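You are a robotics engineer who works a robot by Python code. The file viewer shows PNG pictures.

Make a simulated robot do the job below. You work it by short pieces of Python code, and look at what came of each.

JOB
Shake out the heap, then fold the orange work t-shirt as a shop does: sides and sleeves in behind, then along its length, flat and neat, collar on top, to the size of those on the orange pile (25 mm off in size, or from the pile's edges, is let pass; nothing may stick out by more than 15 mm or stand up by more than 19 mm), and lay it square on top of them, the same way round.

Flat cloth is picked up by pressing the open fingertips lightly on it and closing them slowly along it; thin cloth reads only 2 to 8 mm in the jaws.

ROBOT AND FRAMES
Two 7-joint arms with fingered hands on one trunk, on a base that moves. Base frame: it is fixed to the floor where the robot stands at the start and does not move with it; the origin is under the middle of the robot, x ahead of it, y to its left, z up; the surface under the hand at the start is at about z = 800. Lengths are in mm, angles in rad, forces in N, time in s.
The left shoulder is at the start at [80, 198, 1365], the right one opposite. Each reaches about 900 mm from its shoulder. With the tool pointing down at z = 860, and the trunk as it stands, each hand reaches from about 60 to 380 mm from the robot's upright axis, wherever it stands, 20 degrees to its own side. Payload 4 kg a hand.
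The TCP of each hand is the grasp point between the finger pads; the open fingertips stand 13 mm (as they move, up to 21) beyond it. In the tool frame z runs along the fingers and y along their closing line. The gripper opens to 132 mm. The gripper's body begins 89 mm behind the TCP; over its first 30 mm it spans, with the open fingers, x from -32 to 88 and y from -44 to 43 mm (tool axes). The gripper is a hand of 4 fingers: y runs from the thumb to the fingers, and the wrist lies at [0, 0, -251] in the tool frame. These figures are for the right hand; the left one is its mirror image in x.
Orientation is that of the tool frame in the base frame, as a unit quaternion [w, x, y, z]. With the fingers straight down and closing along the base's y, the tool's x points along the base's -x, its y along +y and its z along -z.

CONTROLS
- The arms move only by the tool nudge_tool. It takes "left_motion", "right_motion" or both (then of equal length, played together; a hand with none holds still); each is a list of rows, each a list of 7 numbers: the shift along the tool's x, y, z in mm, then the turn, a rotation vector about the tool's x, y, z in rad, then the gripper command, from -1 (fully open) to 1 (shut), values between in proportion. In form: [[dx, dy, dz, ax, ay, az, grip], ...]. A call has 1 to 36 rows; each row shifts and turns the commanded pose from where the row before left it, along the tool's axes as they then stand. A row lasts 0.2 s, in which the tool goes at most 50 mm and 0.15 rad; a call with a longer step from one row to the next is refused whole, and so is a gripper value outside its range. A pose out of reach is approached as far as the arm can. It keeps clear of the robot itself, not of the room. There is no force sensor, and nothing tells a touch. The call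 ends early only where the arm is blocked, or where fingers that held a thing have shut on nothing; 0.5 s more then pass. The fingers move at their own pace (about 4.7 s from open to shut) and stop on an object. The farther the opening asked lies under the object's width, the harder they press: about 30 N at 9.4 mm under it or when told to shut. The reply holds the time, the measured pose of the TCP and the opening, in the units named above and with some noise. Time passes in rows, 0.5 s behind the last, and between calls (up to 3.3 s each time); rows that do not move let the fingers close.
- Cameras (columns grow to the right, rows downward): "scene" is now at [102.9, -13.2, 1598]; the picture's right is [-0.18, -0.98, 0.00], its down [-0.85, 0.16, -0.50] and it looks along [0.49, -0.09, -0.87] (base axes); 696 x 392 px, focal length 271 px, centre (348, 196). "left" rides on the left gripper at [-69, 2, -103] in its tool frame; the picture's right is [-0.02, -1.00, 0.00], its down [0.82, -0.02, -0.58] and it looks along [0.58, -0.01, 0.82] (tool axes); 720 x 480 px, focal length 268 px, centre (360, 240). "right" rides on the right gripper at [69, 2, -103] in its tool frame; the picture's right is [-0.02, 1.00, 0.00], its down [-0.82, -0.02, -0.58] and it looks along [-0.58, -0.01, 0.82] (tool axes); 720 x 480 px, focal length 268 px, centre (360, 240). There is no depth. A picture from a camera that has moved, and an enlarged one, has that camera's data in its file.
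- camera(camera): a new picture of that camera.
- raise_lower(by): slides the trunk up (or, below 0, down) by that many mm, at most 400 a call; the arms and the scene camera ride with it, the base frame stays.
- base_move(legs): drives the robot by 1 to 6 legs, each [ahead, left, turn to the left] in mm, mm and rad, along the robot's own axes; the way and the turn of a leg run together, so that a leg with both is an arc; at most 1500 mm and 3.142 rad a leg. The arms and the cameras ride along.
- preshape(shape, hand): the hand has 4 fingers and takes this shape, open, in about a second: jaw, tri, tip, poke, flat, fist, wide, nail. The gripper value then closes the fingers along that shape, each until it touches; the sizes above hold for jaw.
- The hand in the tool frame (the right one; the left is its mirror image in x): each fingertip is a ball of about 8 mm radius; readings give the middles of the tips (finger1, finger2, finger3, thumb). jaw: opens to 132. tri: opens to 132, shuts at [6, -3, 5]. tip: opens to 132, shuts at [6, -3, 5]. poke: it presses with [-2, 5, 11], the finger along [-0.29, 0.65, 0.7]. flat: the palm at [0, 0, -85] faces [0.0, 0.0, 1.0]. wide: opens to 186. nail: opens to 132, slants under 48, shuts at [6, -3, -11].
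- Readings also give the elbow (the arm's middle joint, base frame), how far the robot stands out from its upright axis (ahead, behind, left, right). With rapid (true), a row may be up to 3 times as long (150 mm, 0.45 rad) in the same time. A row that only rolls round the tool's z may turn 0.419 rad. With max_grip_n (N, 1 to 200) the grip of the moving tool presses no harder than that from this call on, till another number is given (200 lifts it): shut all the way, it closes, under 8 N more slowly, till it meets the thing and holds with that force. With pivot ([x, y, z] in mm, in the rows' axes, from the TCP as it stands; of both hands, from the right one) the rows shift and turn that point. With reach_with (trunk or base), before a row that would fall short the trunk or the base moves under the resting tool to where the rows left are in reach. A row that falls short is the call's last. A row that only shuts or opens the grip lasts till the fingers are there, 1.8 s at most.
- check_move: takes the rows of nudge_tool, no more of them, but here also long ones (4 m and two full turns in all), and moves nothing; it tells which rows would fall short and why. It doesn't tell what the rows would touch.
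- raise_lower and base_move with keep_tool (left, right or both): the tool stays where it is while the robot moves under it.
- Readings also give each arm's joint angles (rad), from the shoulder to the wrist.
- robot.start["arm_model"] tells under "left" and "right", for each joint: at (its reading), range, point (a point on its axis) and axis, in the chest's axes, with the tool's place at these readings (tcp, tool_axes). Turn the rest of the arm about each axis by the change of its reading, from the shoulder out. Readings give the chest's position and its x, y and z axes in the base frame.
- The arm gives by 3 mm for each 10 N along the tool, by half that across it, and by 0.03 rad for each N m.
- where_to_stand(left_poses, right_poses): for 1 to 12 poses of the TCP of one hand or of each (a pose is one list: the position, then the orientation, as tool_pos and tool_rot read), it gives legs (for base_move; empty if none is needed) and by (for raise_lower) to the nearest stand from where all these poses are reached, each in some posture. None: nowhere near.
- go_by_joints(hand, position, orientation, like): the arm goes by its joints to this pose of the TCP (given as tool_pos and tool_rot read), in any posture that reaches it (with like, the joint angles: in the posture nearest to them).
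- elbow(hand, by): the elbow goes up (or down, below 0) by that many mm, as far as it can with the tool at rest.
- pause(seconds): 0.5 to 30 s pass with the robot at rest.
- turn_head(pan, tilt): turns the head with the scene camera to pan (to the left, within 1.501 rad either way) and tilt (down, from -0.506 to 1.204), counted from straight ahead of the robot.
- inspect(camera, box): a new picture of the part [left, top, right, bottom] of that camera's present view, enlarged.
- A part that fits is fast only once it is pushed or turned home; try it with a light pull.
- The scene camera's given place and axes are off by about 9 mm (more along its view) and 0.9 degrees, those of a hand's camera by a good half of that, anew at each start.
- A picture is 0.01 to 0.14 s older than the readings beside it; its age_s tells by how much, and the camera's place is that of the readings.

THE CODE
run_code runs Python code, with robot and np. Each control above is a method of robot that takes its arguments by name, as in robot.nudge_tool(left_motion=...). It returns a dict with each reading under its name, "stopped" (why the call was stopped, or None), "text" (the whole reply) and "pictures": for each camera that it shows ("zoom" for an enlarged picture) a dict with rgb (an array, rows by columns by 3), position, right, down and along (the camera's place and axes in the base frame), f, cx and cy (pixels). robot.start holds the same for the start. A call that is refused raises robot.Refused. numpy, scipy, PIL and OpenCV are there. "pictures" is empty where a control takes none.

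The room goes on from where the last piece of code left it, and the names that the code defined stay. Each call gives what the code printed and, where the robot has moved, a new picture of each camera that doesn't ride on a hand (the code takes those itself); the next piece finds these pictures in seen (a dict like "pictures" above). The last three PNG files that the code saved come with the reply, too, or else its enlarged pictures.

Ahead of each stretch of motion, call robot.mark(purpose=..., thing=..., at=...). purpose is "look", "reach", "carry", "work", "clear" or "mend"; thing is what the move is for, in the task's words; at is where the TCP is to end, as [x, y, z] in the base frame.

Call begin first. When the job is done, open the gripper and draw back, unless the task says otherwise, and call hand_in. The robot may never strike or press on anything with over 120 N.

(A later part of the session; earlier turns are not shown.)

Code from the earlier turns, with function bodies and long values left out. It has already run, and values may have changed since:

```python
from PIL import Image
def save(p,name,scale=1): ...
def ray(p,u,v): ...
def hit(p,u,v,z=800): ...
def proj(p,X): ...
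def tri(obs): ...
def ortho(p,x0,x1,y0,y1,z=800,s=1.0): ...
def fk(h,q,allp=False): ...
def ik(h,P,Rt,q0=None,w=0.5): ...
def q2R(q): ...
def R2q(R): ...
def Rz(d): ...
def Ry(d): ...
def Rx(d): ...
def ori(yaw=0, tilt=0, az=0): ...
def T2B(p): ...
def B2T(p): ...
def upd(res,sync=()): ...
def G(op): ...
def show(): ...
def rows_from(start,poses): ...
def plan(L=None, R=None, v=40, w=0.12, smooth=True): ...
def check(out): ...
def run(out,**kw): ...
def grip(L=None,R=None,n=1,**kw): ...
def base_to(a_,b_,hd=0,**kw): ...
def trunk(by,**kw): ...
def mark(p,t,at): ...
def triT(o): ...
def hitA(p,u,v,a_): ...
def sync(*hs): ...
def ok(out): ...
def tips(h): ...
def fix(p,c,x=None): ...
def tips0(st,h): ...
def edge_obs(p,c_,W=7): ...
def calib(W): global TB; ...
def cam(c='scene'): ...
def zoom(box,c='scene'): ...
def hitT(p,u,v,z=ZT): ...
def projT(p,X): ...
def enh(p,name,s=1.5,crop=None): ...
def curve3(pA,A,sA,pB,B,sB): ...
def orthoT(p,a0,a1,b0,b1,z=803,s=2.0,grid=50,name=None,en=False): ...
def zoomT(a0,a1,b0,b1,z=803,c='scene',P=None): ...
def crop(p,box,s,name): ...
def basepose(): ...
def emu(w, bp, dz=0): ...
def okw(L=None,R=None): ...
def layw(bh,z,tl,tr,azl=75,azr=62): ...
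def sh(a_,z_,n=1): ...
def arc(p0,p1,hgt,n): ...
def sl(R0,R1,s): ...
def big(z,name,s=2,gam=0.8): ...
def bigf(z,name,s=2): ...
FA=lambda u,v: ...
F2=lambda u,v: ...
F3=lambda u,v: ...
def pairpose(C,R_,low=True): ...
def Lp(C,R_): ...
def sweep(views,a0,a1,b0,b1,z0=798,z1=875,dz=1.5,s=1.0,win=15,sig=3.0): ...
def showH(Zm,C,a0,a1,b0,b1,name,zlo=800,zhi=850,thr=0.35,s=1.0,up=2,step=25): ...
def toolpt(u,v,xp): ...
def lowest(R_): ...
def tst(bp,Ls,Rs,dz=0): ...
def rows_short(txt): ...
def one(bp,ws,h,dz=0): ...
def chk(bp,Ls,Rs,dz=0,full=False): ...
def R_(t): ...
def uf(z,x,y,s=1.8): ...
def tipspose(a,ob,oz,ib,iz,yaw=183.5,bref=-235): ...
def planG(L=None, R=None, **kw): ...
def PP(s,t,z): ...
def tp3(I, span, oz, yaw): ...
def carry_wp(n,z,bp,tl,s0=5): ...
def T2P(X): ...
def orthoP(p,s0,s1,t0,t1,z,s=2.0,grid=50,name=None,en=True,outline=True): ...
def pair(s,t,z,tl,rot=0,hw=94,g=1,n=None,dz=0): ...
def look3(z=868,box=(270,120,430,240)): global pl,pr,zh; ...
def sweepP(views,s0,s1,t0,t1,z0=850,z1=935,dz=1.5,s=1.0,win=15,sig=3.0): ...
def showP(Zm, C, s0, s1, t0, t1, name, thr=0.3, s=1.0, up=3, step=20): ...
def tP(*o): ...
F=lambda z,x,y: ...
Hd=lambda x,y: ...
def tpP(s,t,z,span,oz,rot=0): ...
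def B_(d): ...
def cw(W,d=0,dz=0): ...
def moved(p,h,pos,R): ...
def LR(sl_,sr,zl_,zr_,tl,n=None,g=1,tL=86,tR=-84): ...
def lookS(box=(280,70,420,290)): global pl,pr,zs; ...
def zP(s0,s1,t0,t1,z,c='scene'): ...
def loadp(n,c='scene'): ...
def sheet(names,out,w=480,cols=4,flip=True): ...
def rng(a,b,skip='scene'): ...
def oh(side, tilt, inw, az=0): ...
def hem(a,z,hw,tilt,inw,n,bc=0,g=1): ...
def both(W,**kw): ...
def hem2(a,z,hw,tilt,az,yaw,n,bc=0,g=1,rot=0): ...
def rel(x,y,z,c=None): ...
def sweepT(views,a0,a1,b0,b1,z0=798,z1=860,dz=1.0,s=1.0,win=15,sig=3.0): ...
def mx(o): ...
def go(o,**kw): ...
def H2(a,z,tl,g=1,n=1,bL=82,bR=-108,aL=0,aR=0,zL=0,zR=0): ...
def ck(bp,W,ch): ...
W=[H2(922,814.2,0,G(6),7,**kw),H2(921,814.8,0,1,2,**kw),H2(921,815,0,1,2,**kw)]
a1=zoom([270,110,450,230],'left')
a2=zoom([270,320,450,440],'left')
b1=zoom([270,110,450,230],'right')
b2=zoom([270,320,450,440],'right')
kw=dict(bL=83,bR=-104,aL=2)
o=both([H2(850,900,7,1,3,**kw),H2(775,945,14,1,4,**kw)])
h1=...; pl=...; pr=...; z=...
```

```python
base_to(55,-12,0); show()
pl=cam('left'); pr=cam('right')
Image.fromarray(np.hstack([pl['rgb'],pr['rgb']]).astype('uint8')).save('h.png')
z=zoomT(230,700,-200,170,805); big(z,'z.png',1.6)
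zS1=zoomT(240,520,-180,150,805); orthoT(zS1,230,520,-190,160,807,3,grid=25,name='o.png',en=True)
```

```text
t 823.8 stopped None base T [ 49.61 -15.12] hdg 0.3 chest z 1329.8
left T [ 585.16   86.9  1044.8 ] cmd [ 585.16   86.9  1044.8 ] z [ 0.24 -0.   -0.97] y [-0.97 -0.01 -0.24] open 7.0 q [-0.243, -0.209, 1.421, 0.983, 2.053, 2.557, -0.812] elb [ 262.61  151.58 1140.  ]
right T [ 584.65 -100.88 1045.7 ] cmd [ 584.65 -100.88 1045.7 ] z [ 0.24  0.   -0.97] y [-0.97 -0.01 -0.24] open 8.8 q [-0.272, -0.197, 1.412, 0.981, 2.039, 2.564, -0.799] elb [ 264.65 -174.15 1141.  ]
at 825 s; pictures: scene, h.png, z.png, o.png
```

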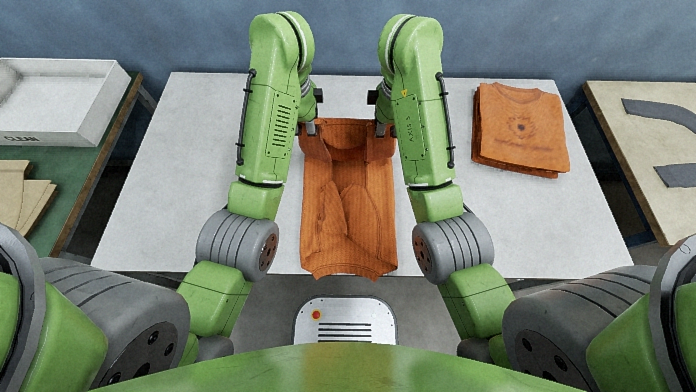

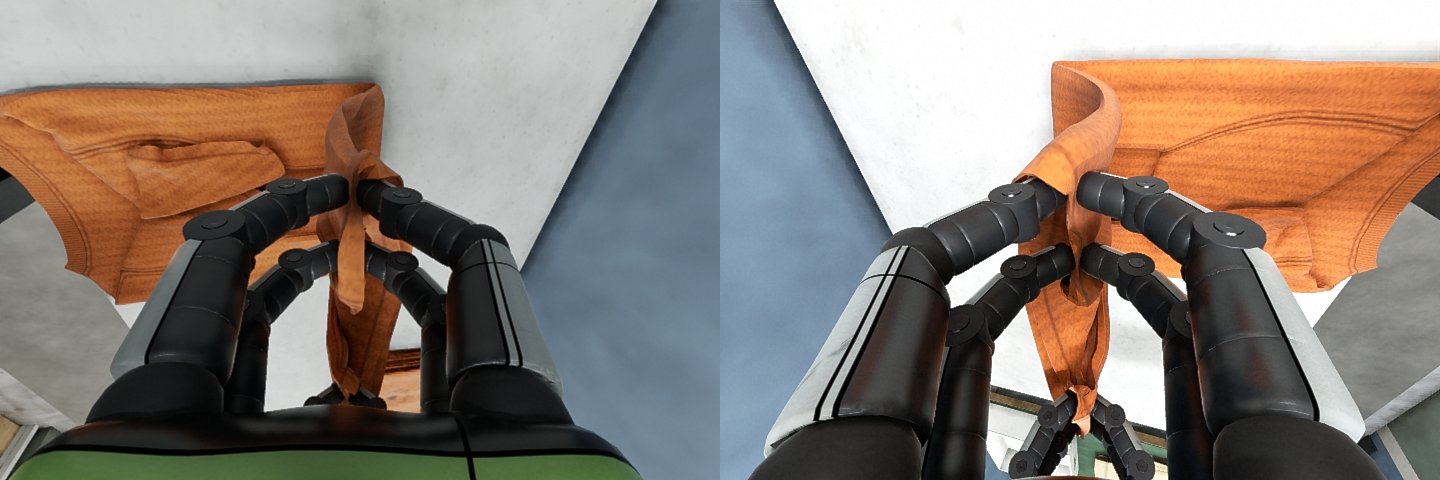

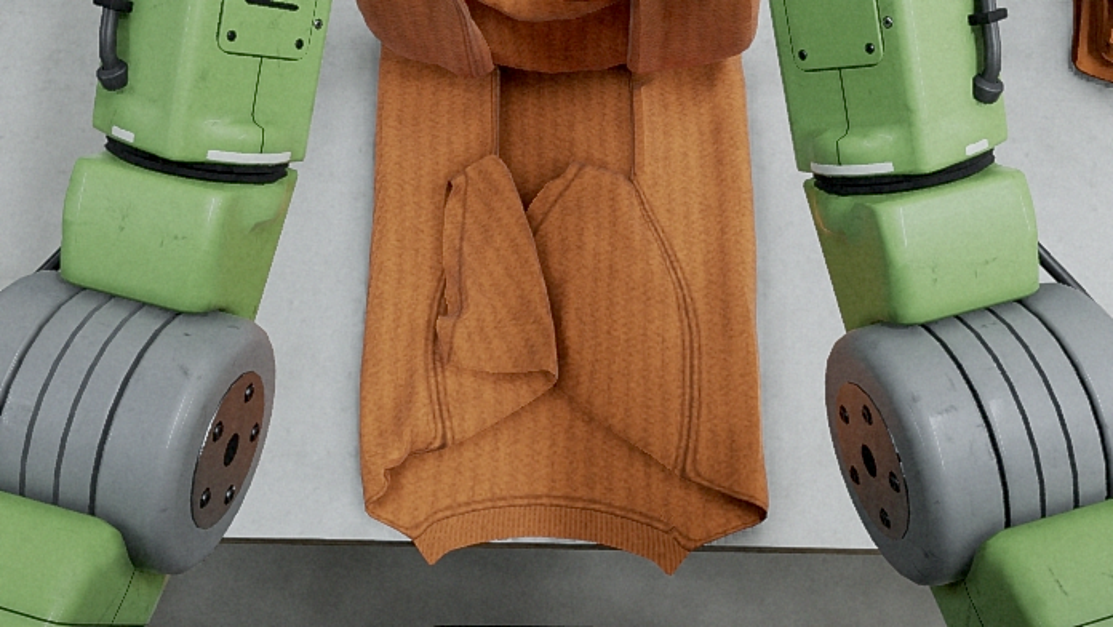

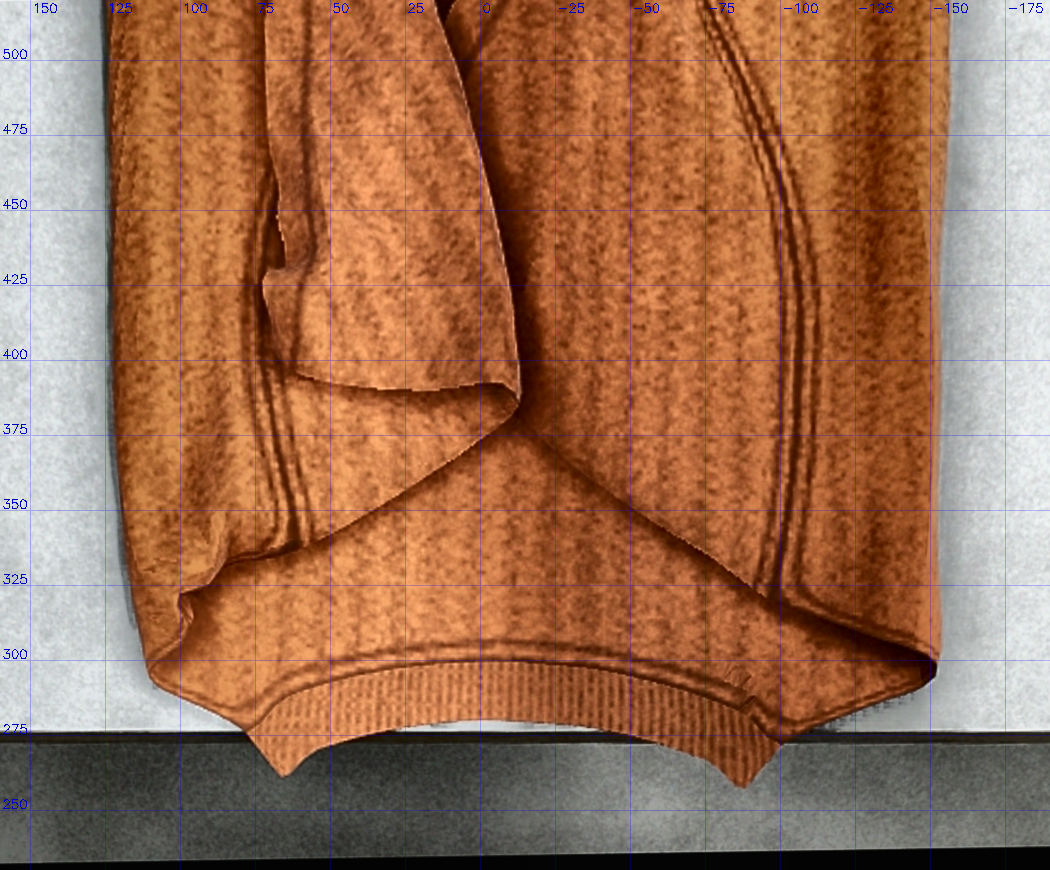

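```python
kw=dict(bL=83,bR=-104,aL=1)
o=both([H2(500,1035,24,1,4,**kw),H2(425,985,33,1,4,**kw),H2(368,915,40,1,4,**kw),H2(345,878,43,1,3,**kw)])
go(o)
pl=cam('left'); pr=cam('right')
Image.fromarray(np.hstack([pl['rgb'],pr['rgb']]).astype('uint8')).save('h.png')
z=zoomT(230,700,-200,170,805); big(z,'z.png',1.6)
Image.fromarray(np.hstack([orthoT(q,230,700,-190,160,810,1.4,grid=50,en=True) for q in(pl,z,pr)])).save('o.png')
```

```text
t 828.8 stopped None base T [ 49.83 -15.14] hdg 0.3 chest z 1326.1
left T [347.61  83.07 876.6 ] cmd [346.  83. 878.] z [ 0.68  0.   -0.73] y [-0.73  0.   -0.68] open 6.6 q [-1.154, -0.981, 0.433, 2.204, 1.965, 1.625, 0.71] elb [  51.77  362.64 1071.  ]
right T [ 346.64 -103.7   876.9 ] cmd [ 345. -104.  878.] z [ 0.68  0.   -0.73] y [-0.73 -0.   -0.68] open 5.6 q [-1.187, -0.986, 0.473, 2.175, 1.946, 1.653, 0.726] elb [  61.57 -389.61 1070.  ]
at 829 s; pictures: scene, h.png, z.png, o.png
```

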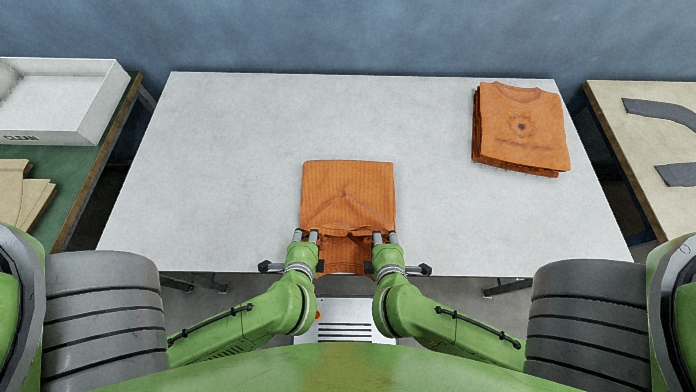

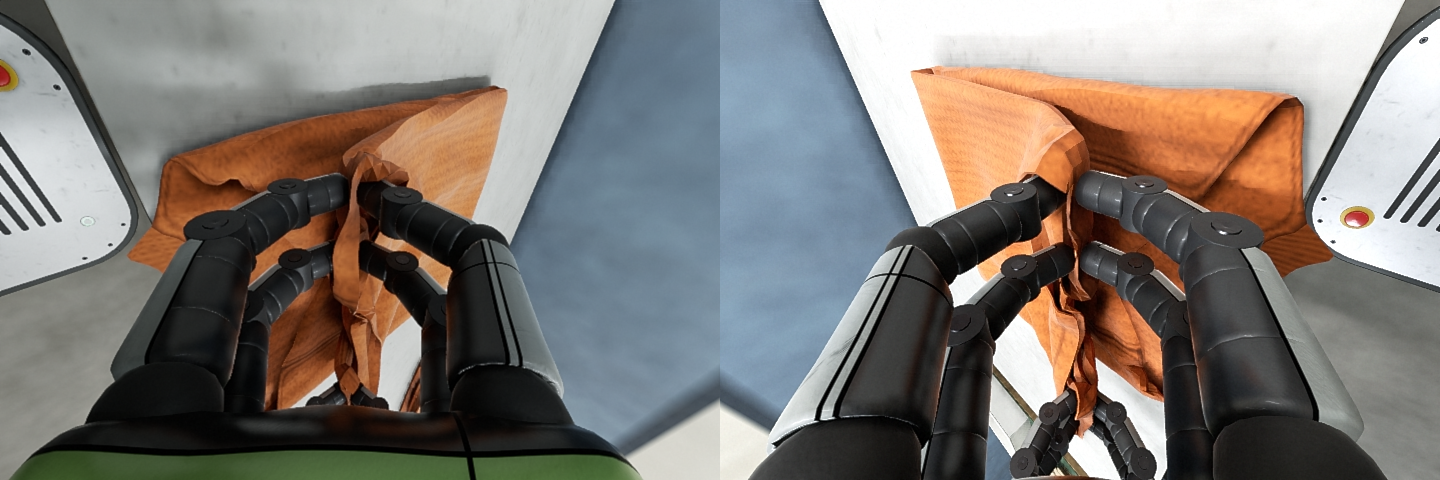

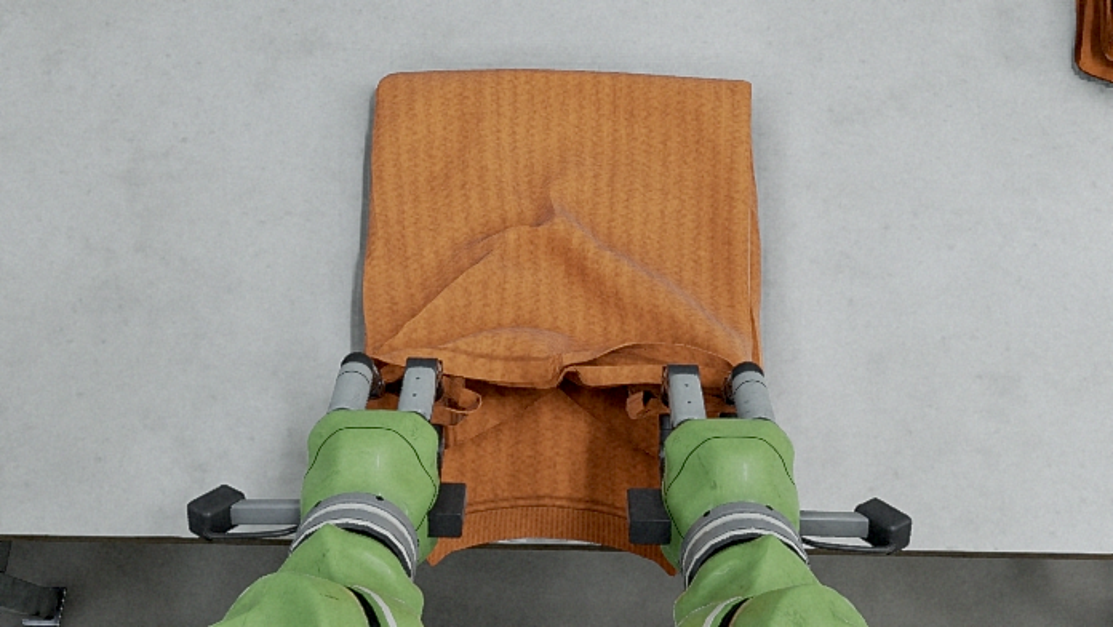

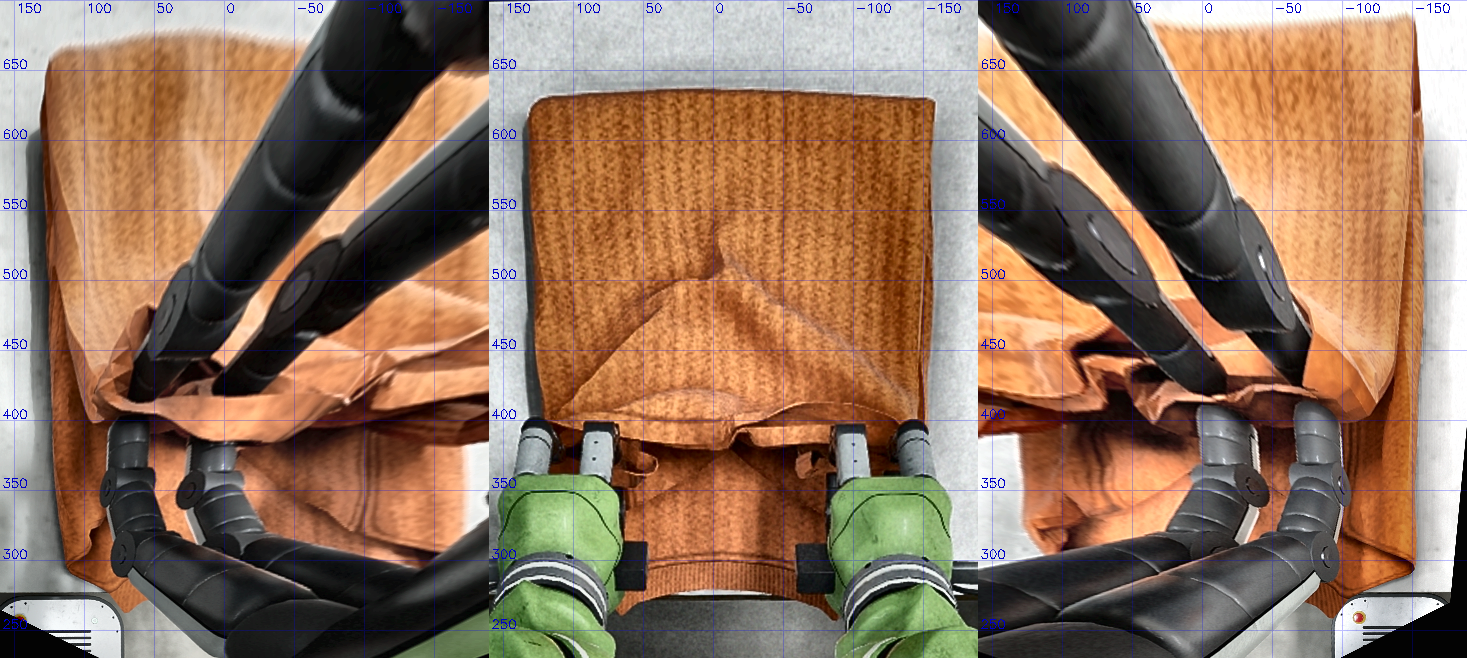

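```python
print(triT([(z,751/1.6,82/1.6),(pr,192,72)]), triT([(z,381/1.6,76/1.6),(pl,506,90)]))
a1=zoom([430,60,550,140],'left'); b1=zoom([170,45,290,125],'right'); a2=zoom([270,290,450,410],'left'); b2=zoom([270,290,450,410],'right')
Image.fromarray(np.vstack([np.hstack([a1['rgb'],b1['rgb']]),np.hstack([a2['rgb'],b2['rgb']])]).astype('uint8')).save('h.png')
zz=zoomT(340,520,-170,150,830); big(zz,'z.png',1.8)
```

```text
(array([ 613.27, -153.69,  833.2 ]), array([0.1, 0.1])) (array([618.42, 127.31, 824.04]), array([0.7, 0.7]))
at 829 s; pictures: h.png, z.png
```

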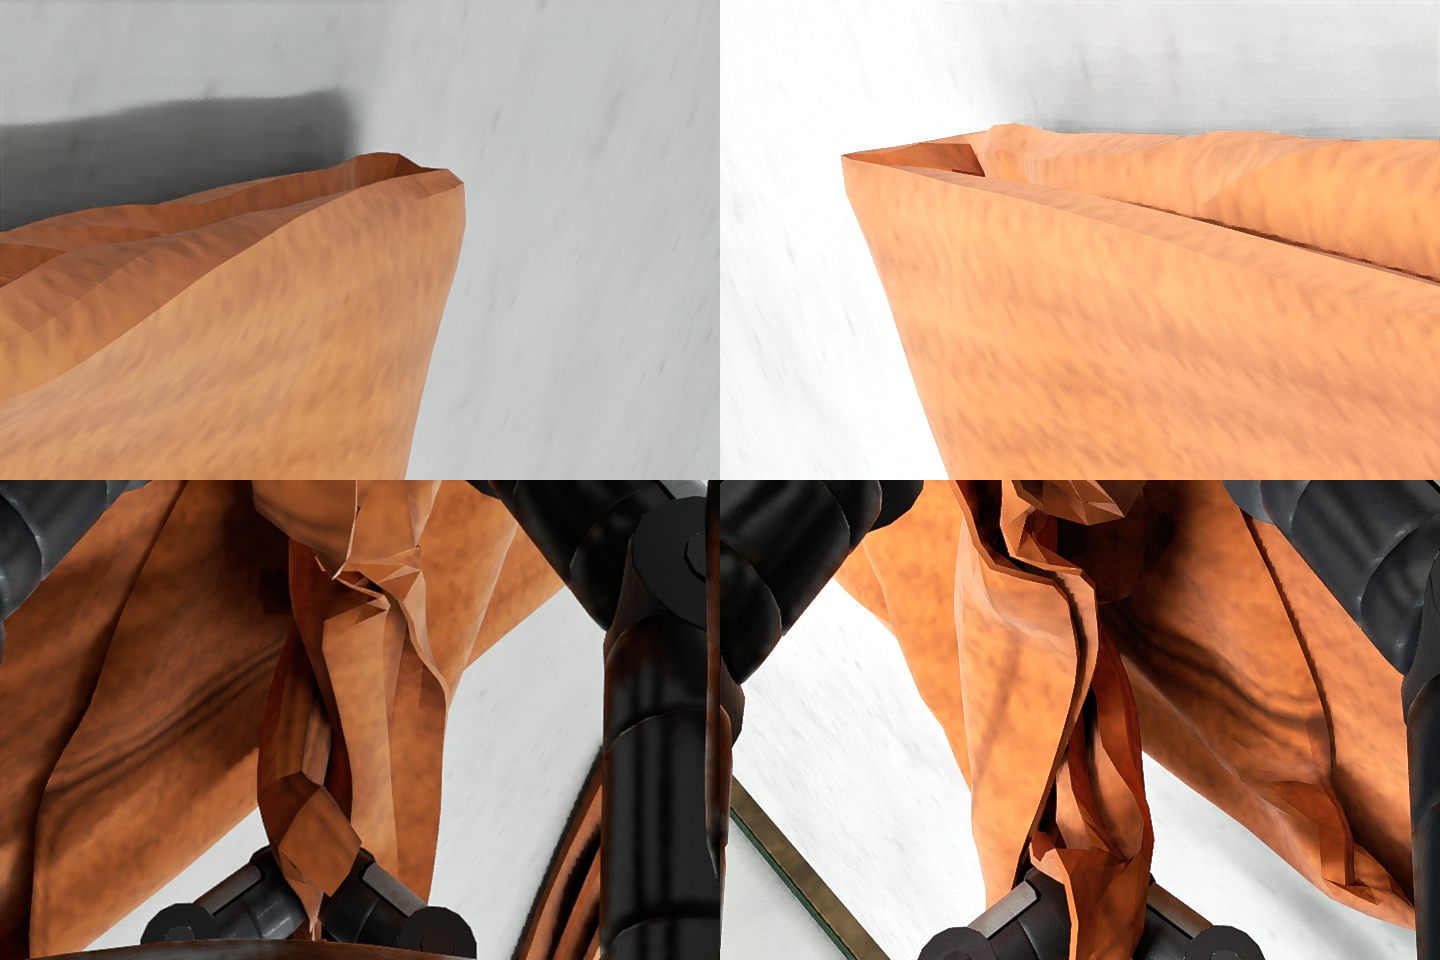

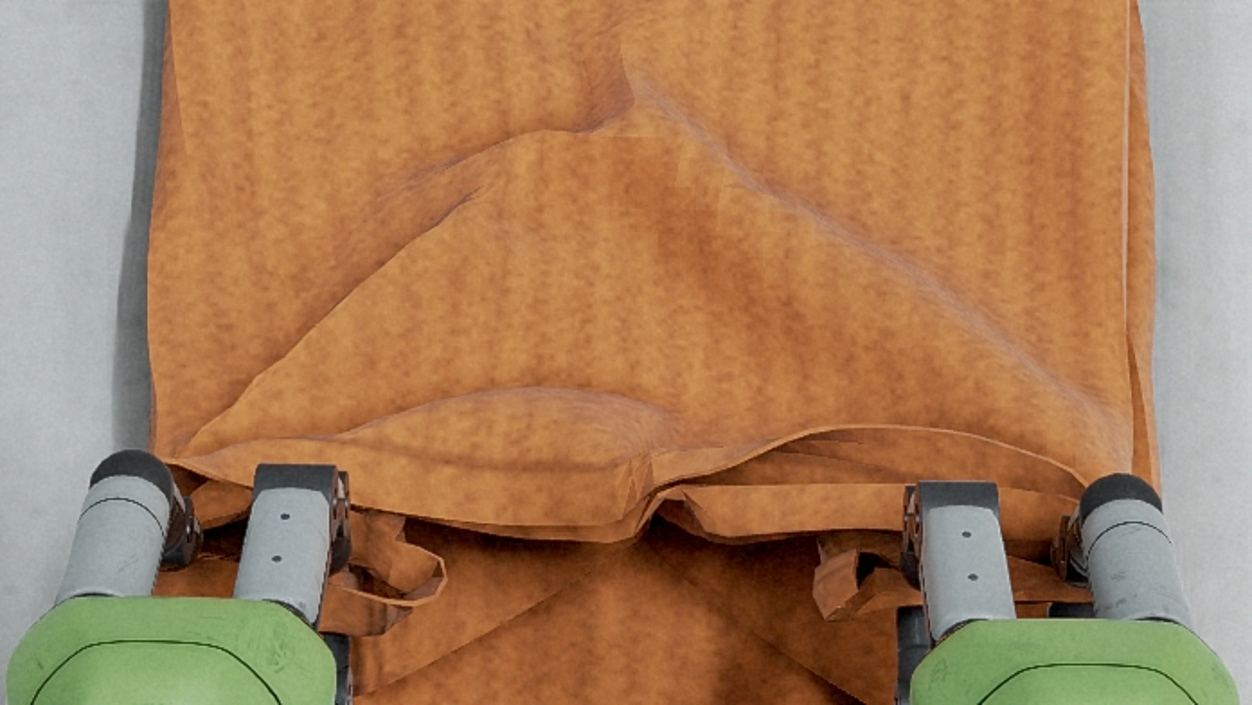

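```python
kw=dict(bL=85,bR=-109,aL=-1)
o=both([H2(323,846,45,1,4,**kw)],smooth=False)
go(o)
pl=cam('left'); pr=cam('right'); h1=np.hstack([pl['rgb'],pr['rgb']])
z=zoomT(230,700,-200,170,805); big(z,'z.png',1.6)
Image.fromarray(h1.astype('uint8')).save('h.png')
orthoT(z,230,700,-190,160,825,2,grid=25,en=True,name='o.png')
```

```text
t 830.5 stopped None base T [ 49.83 -15.14] hdg 0.3 chest z 1329.3
left T [323.57  85.12 844.8 ] cmd [322.  85. 846.] z [ 0.7   0.   -0.71] y [-0.71  0.   -0.7 ] open 6.6 q [-1.421, -0.955, 0.349, 2.129, 1.836, 1.719, 0.967] elb [ 100.45  383.97 1074.  ]
right T [ 324.15 -109.06  844.7 ] cmd [ 323. -109.  846.] z [ 0.7   0.   -0.71] y [-0.71 -0.   -0.7 ] open 5.6 q [-1.426, -0.962, 0.379, 2.107, 1.834, 1.724, 0.972] elb [ 103.64 -409.81 1073.  ]
at 831 s; pictures: scene, z.png, h.png, o.png
```

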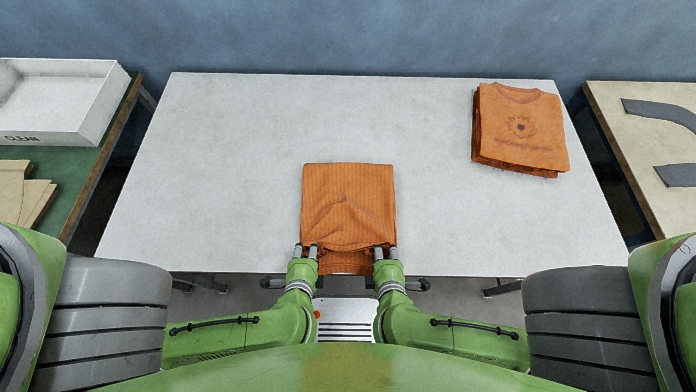

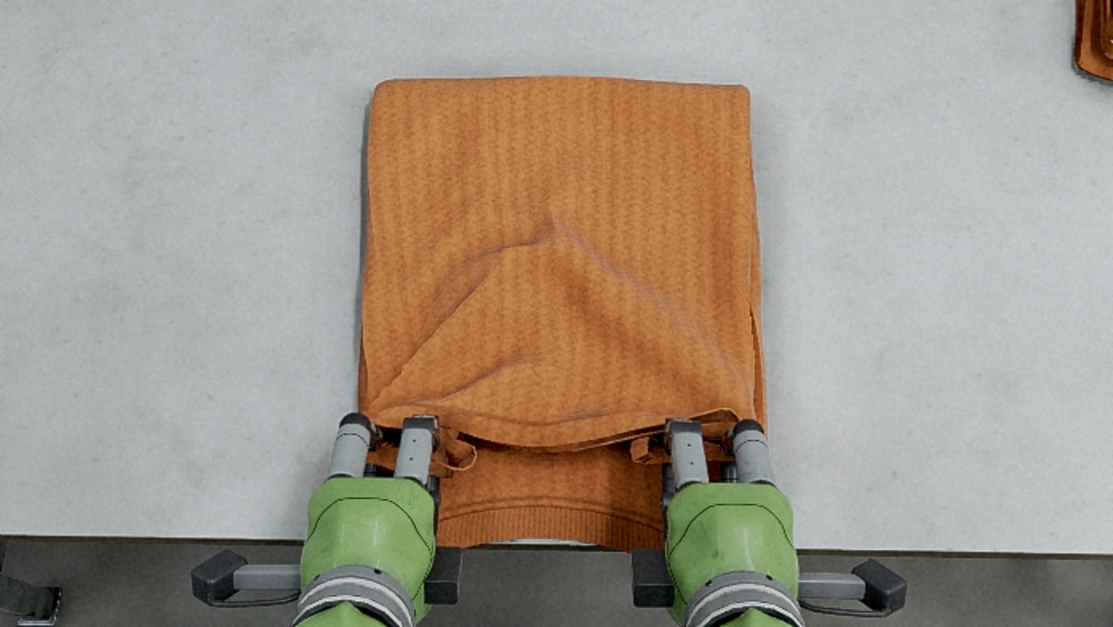

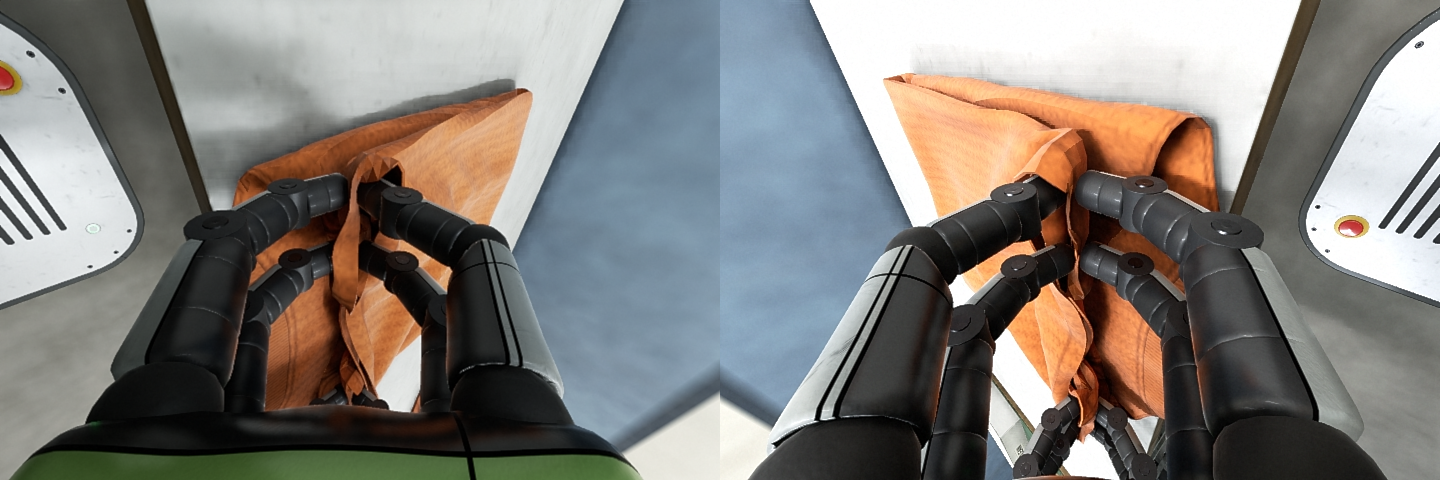

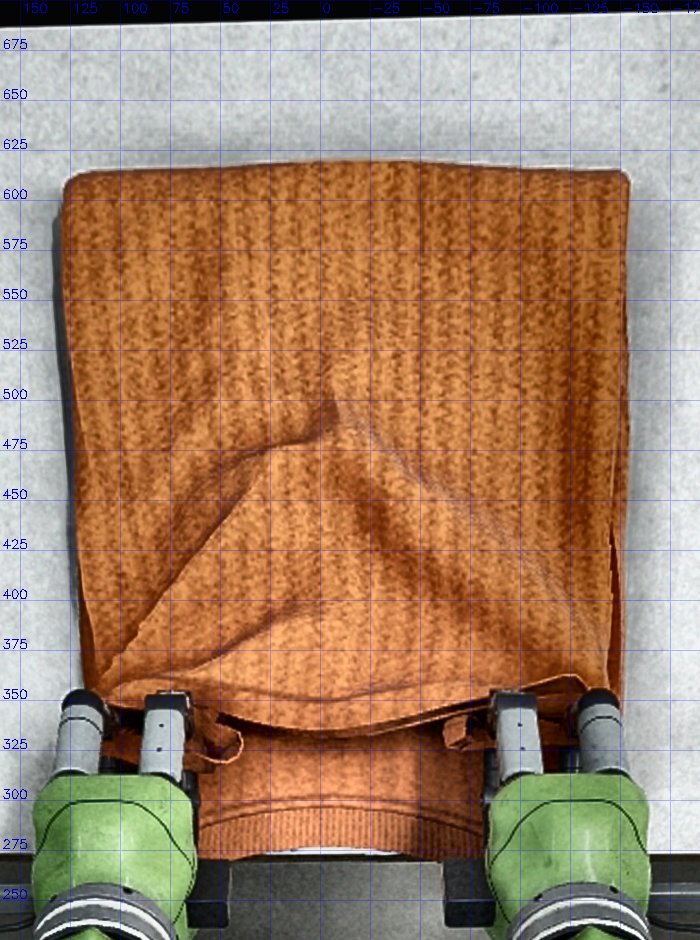

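```python
mark('clear','hem of the t-shirt',[300,85,930])
g22=G(22)
W=[H2(324,848,45,g22,4,**kw),H2(310,852,45,g22,2,**kw),H2(290,862,45,G(26),2,**kw),H2(280,890,42,G(34),2,**kw),H2(320,940,32,G(44),3,**kw)]
o=planG(L=[w[0] for w in W],R=[w[1] for w in W],smooth=False)
go(o)
pl=cam('left'); pr=cam('right'); h1=np.hstack([pl['rgb'],pr['rgb']])
z=zoomT(230,700,-200,170,805); big(z,'z.png',1.6)
Image.fromarray(h1.astype('uint8')).save('h.png')
Image.fromarray(np.hstack([orthoT(q,230,660,-190,160,820,1.4,grid=50,en=True) for q in(pl,z,pr)])).save('o.png')
```

```text
t 834.7 stopped None base T [ 49.83 -15.14] hdg 0.3 chest z 1329.3
left T [320.8   84.57 939.4 ] cmd [319.  85. 940.] z [ 0.53  0.   -0.85] y [-0.85 -0.   -0.53] open 43.0 q [-1.061, -1.028, 0.581, 2.389, 1.993, 2.007, 0.284] elb [  41.64  343.18 1076.  ]
right T [ 321.92 -108.46  939.2 ] cmd [ 320. -109.  940.] z [ 0.53 -0.   -0.85] y [-0.85 -0.   -0.53] open 43.4 q [-1.07, -1.07, 0.663, 2.334, 1.997, 1.998, 0.307] elb [  46.4  -370.56 1080.  ]
at 835 s; pictures: scene, z.png, h.png, o.png
```

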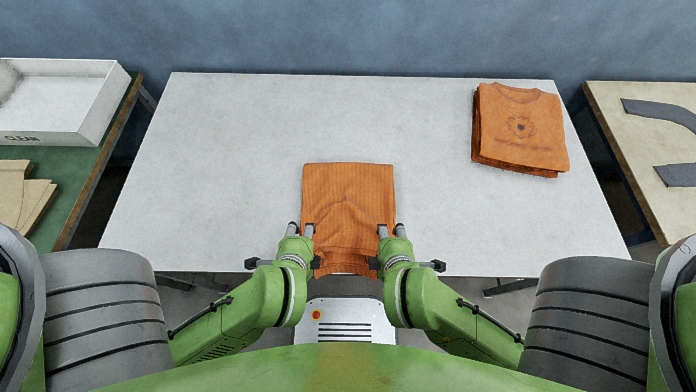

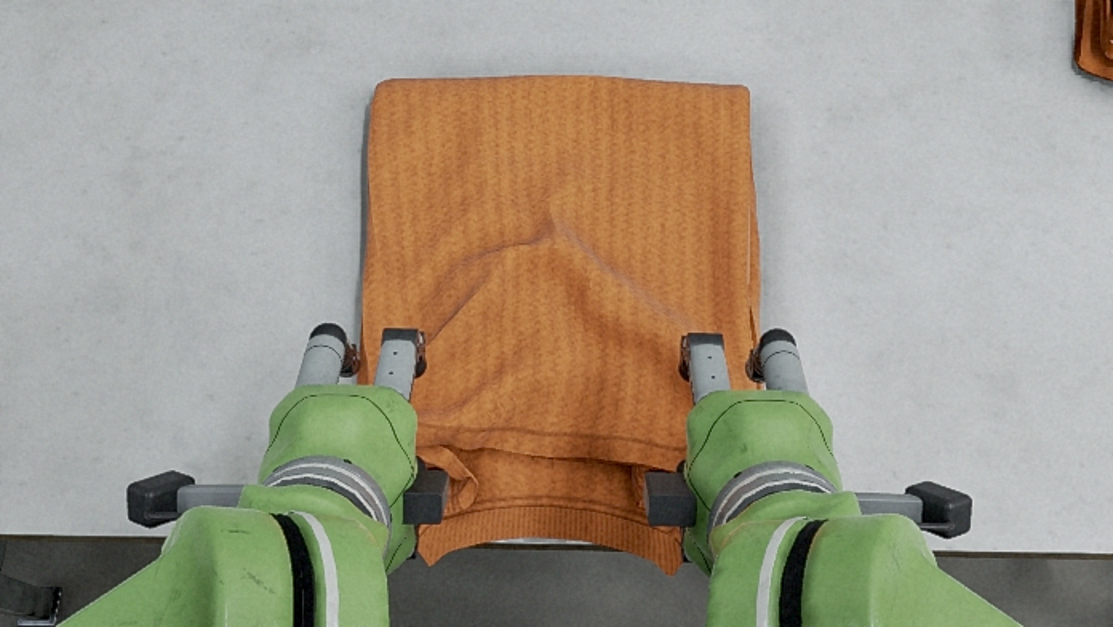

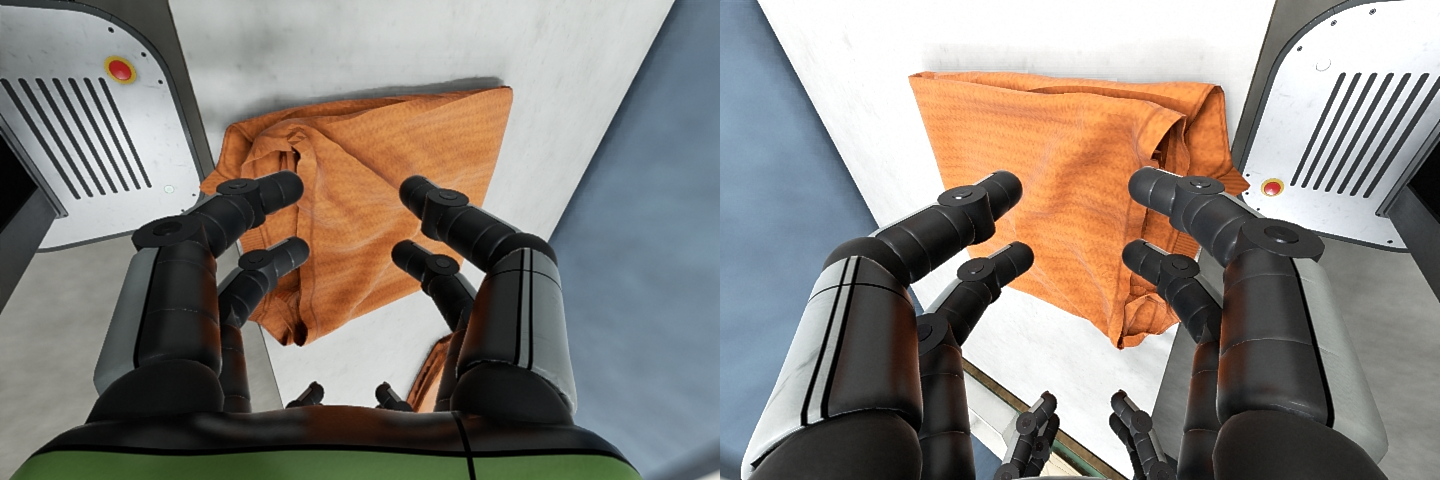

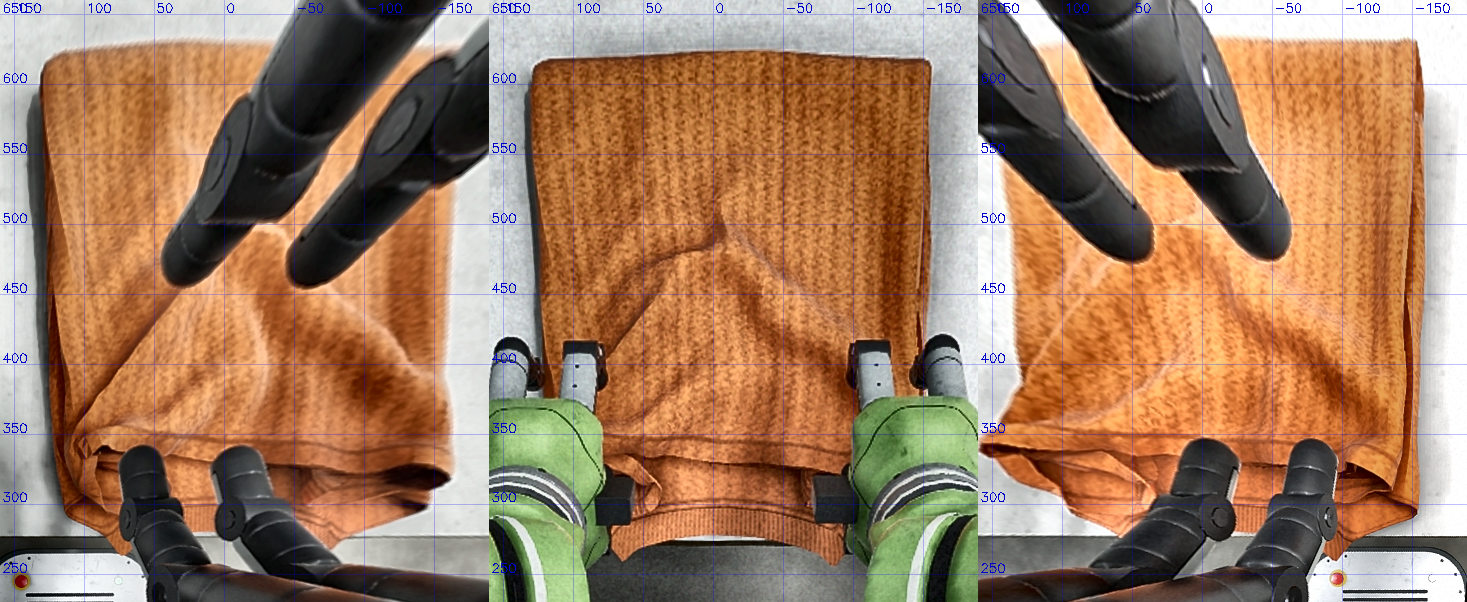

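```python
a1=zoom([190,100,400,240],'left'); b1=zoom([340,60,550,200],'right'); a2=zoom([220,260,370,360],'left'); b2=zoom([350,260,500,360],'right')
Image.fromarray(np.vstack([np.hstack([a1['rgb'],b1['rgb']]),np.hstack([a2['rgb'],b2['rgb']])]).astype('uint8')).save('h.png')
zz=zoomT(260,640,-170,150,825)
Zm,C=sweepT([pl,zz,pr],260,640,-170,150,798,865,1.0,s=1.0,win=13); showH(Zm,C,260,640,-170,150,'a.png',zlo=800,zhi=860,up=3,step=20,thr=0.3)
```

```text
at 835 s; pictures: h.png, a.png
```

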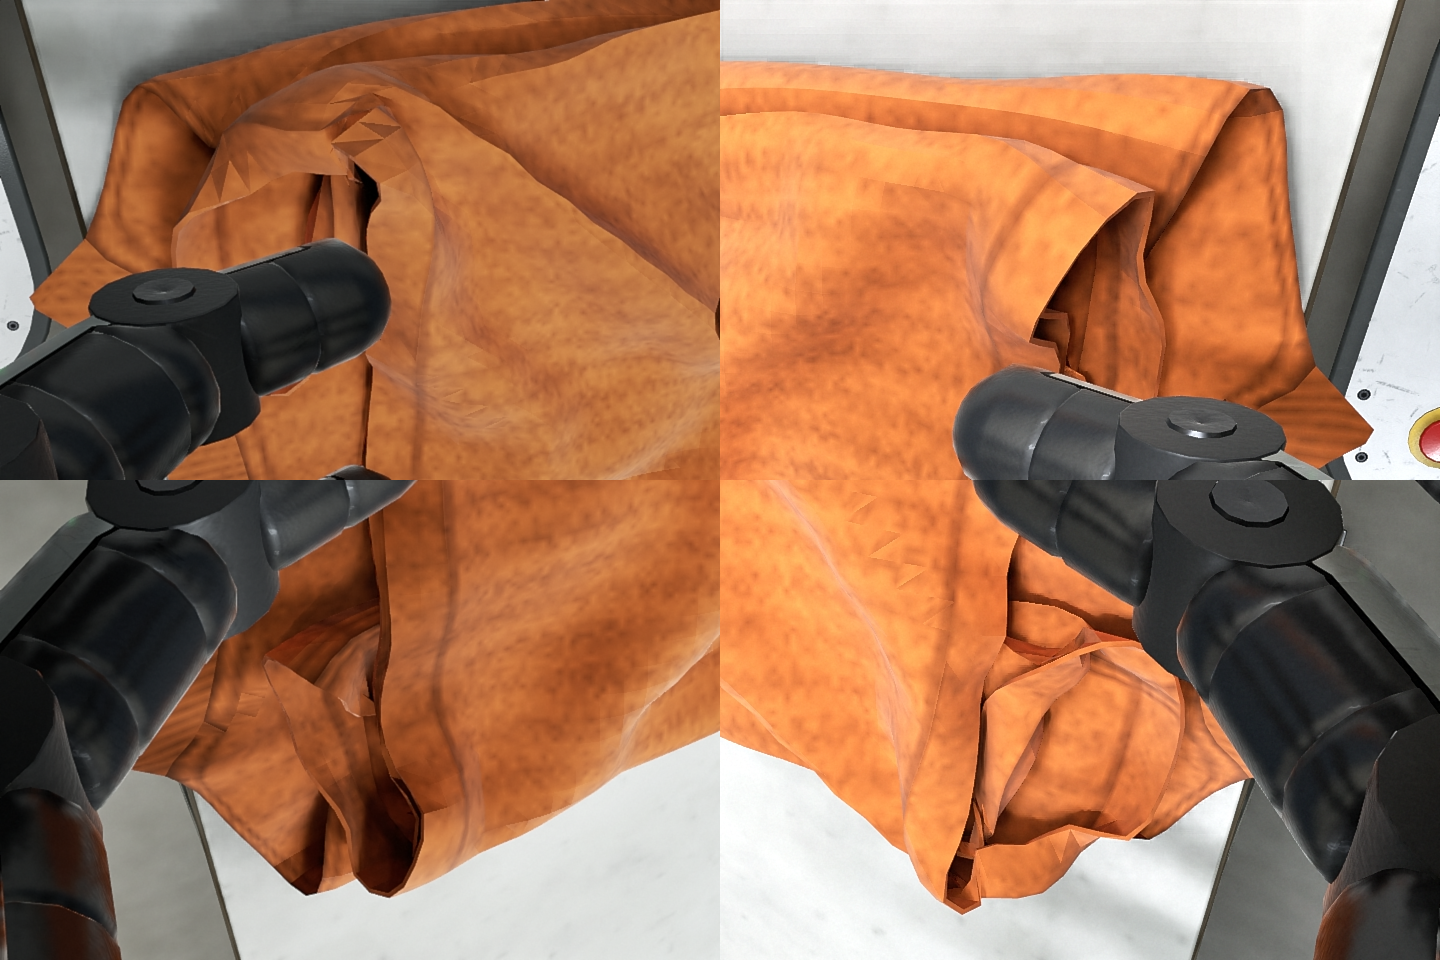

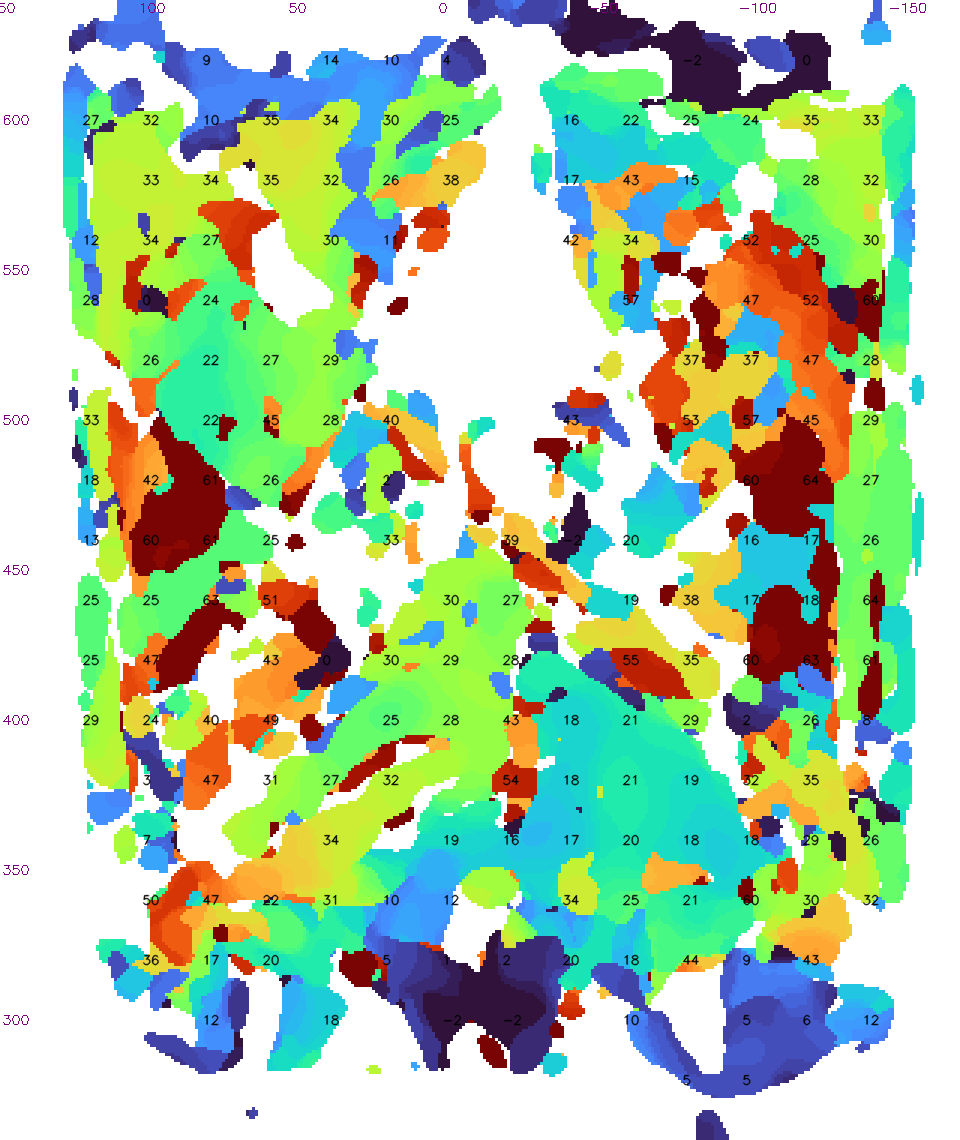

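```python
R40=ori(90,40,0); lo=lowest(R40); print(lo)
# a of the lowest point is about 10 behind the TCP
def S(a,bl,zl,br,zr,n): return ((np.array([a+6,bl,zl-lo]),R40,1,n),(np.array([a+6,br,zr-lo]),R40,1,n))
mark('work','hem half of the t-shirt (smooth flat)',[296,104,838])
W=[S(420,72,885,-98,885,5),S(448,72,848,-98,840,3),S(432,73,836,-99,827,2),S(375,84,828,-108,823.5,4),S(335,97,823,-119,821.5,3),S(305,103,821.5,-123,821,3),S(288,105,826,-124,826,2),S(285,100,860,-120,860,2)]
o=both(W); print(ok(o),mx(o))
go(o)
pl=cam('left'); pr=cam('right'); h1=np.hstack([pl['rgb'],pr['rgb']])
z=zoomT(230,700,-200,170,805); big(z,'z.png',1.6)
Image.fromarray(h1.astype('uint8')).save('h.png')
Image.fromarray(np.hstack([orthoT(q,230,660,-190,160,820,1.4,grid=50,en=True) for q in(pl,z,pr)])).save('o.png')
```

```text
-16.972523093087208
(True, '') {'left': (23, np.float64(0.028)), 'right': (23, np.float64(0.028))}
t 840.2 stopped None base T [ 49.83 -15.14] hdg 0.3 chest z 1325.4
left T [292.79  99.75 875.9 ] cmd [291.   100.   876.97] z [ 0.64  0.   -0.76] y [-0.76  0.   -0.64] open 0.0 q [-1.583, -1.068, 0.403, 2.281, 1.792, 1.976, 0.899] elb [ 133.32  405.05 1090.  ]
right T [ 292.32 -120.45  875.3 ] cmd [ 291.   -120.    876.97] z [ 0.64 -0.   -0.77] y [-0.77 -0.   -0.64] open 0.0 q [-1.59, -1.051, 0.429, 2.257, 1.777, 2.005, 0.883] elb [ 137.12 -426.67 1085.  ]
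at 840 s; pictures: scene, z.png, h.png, o.png
```

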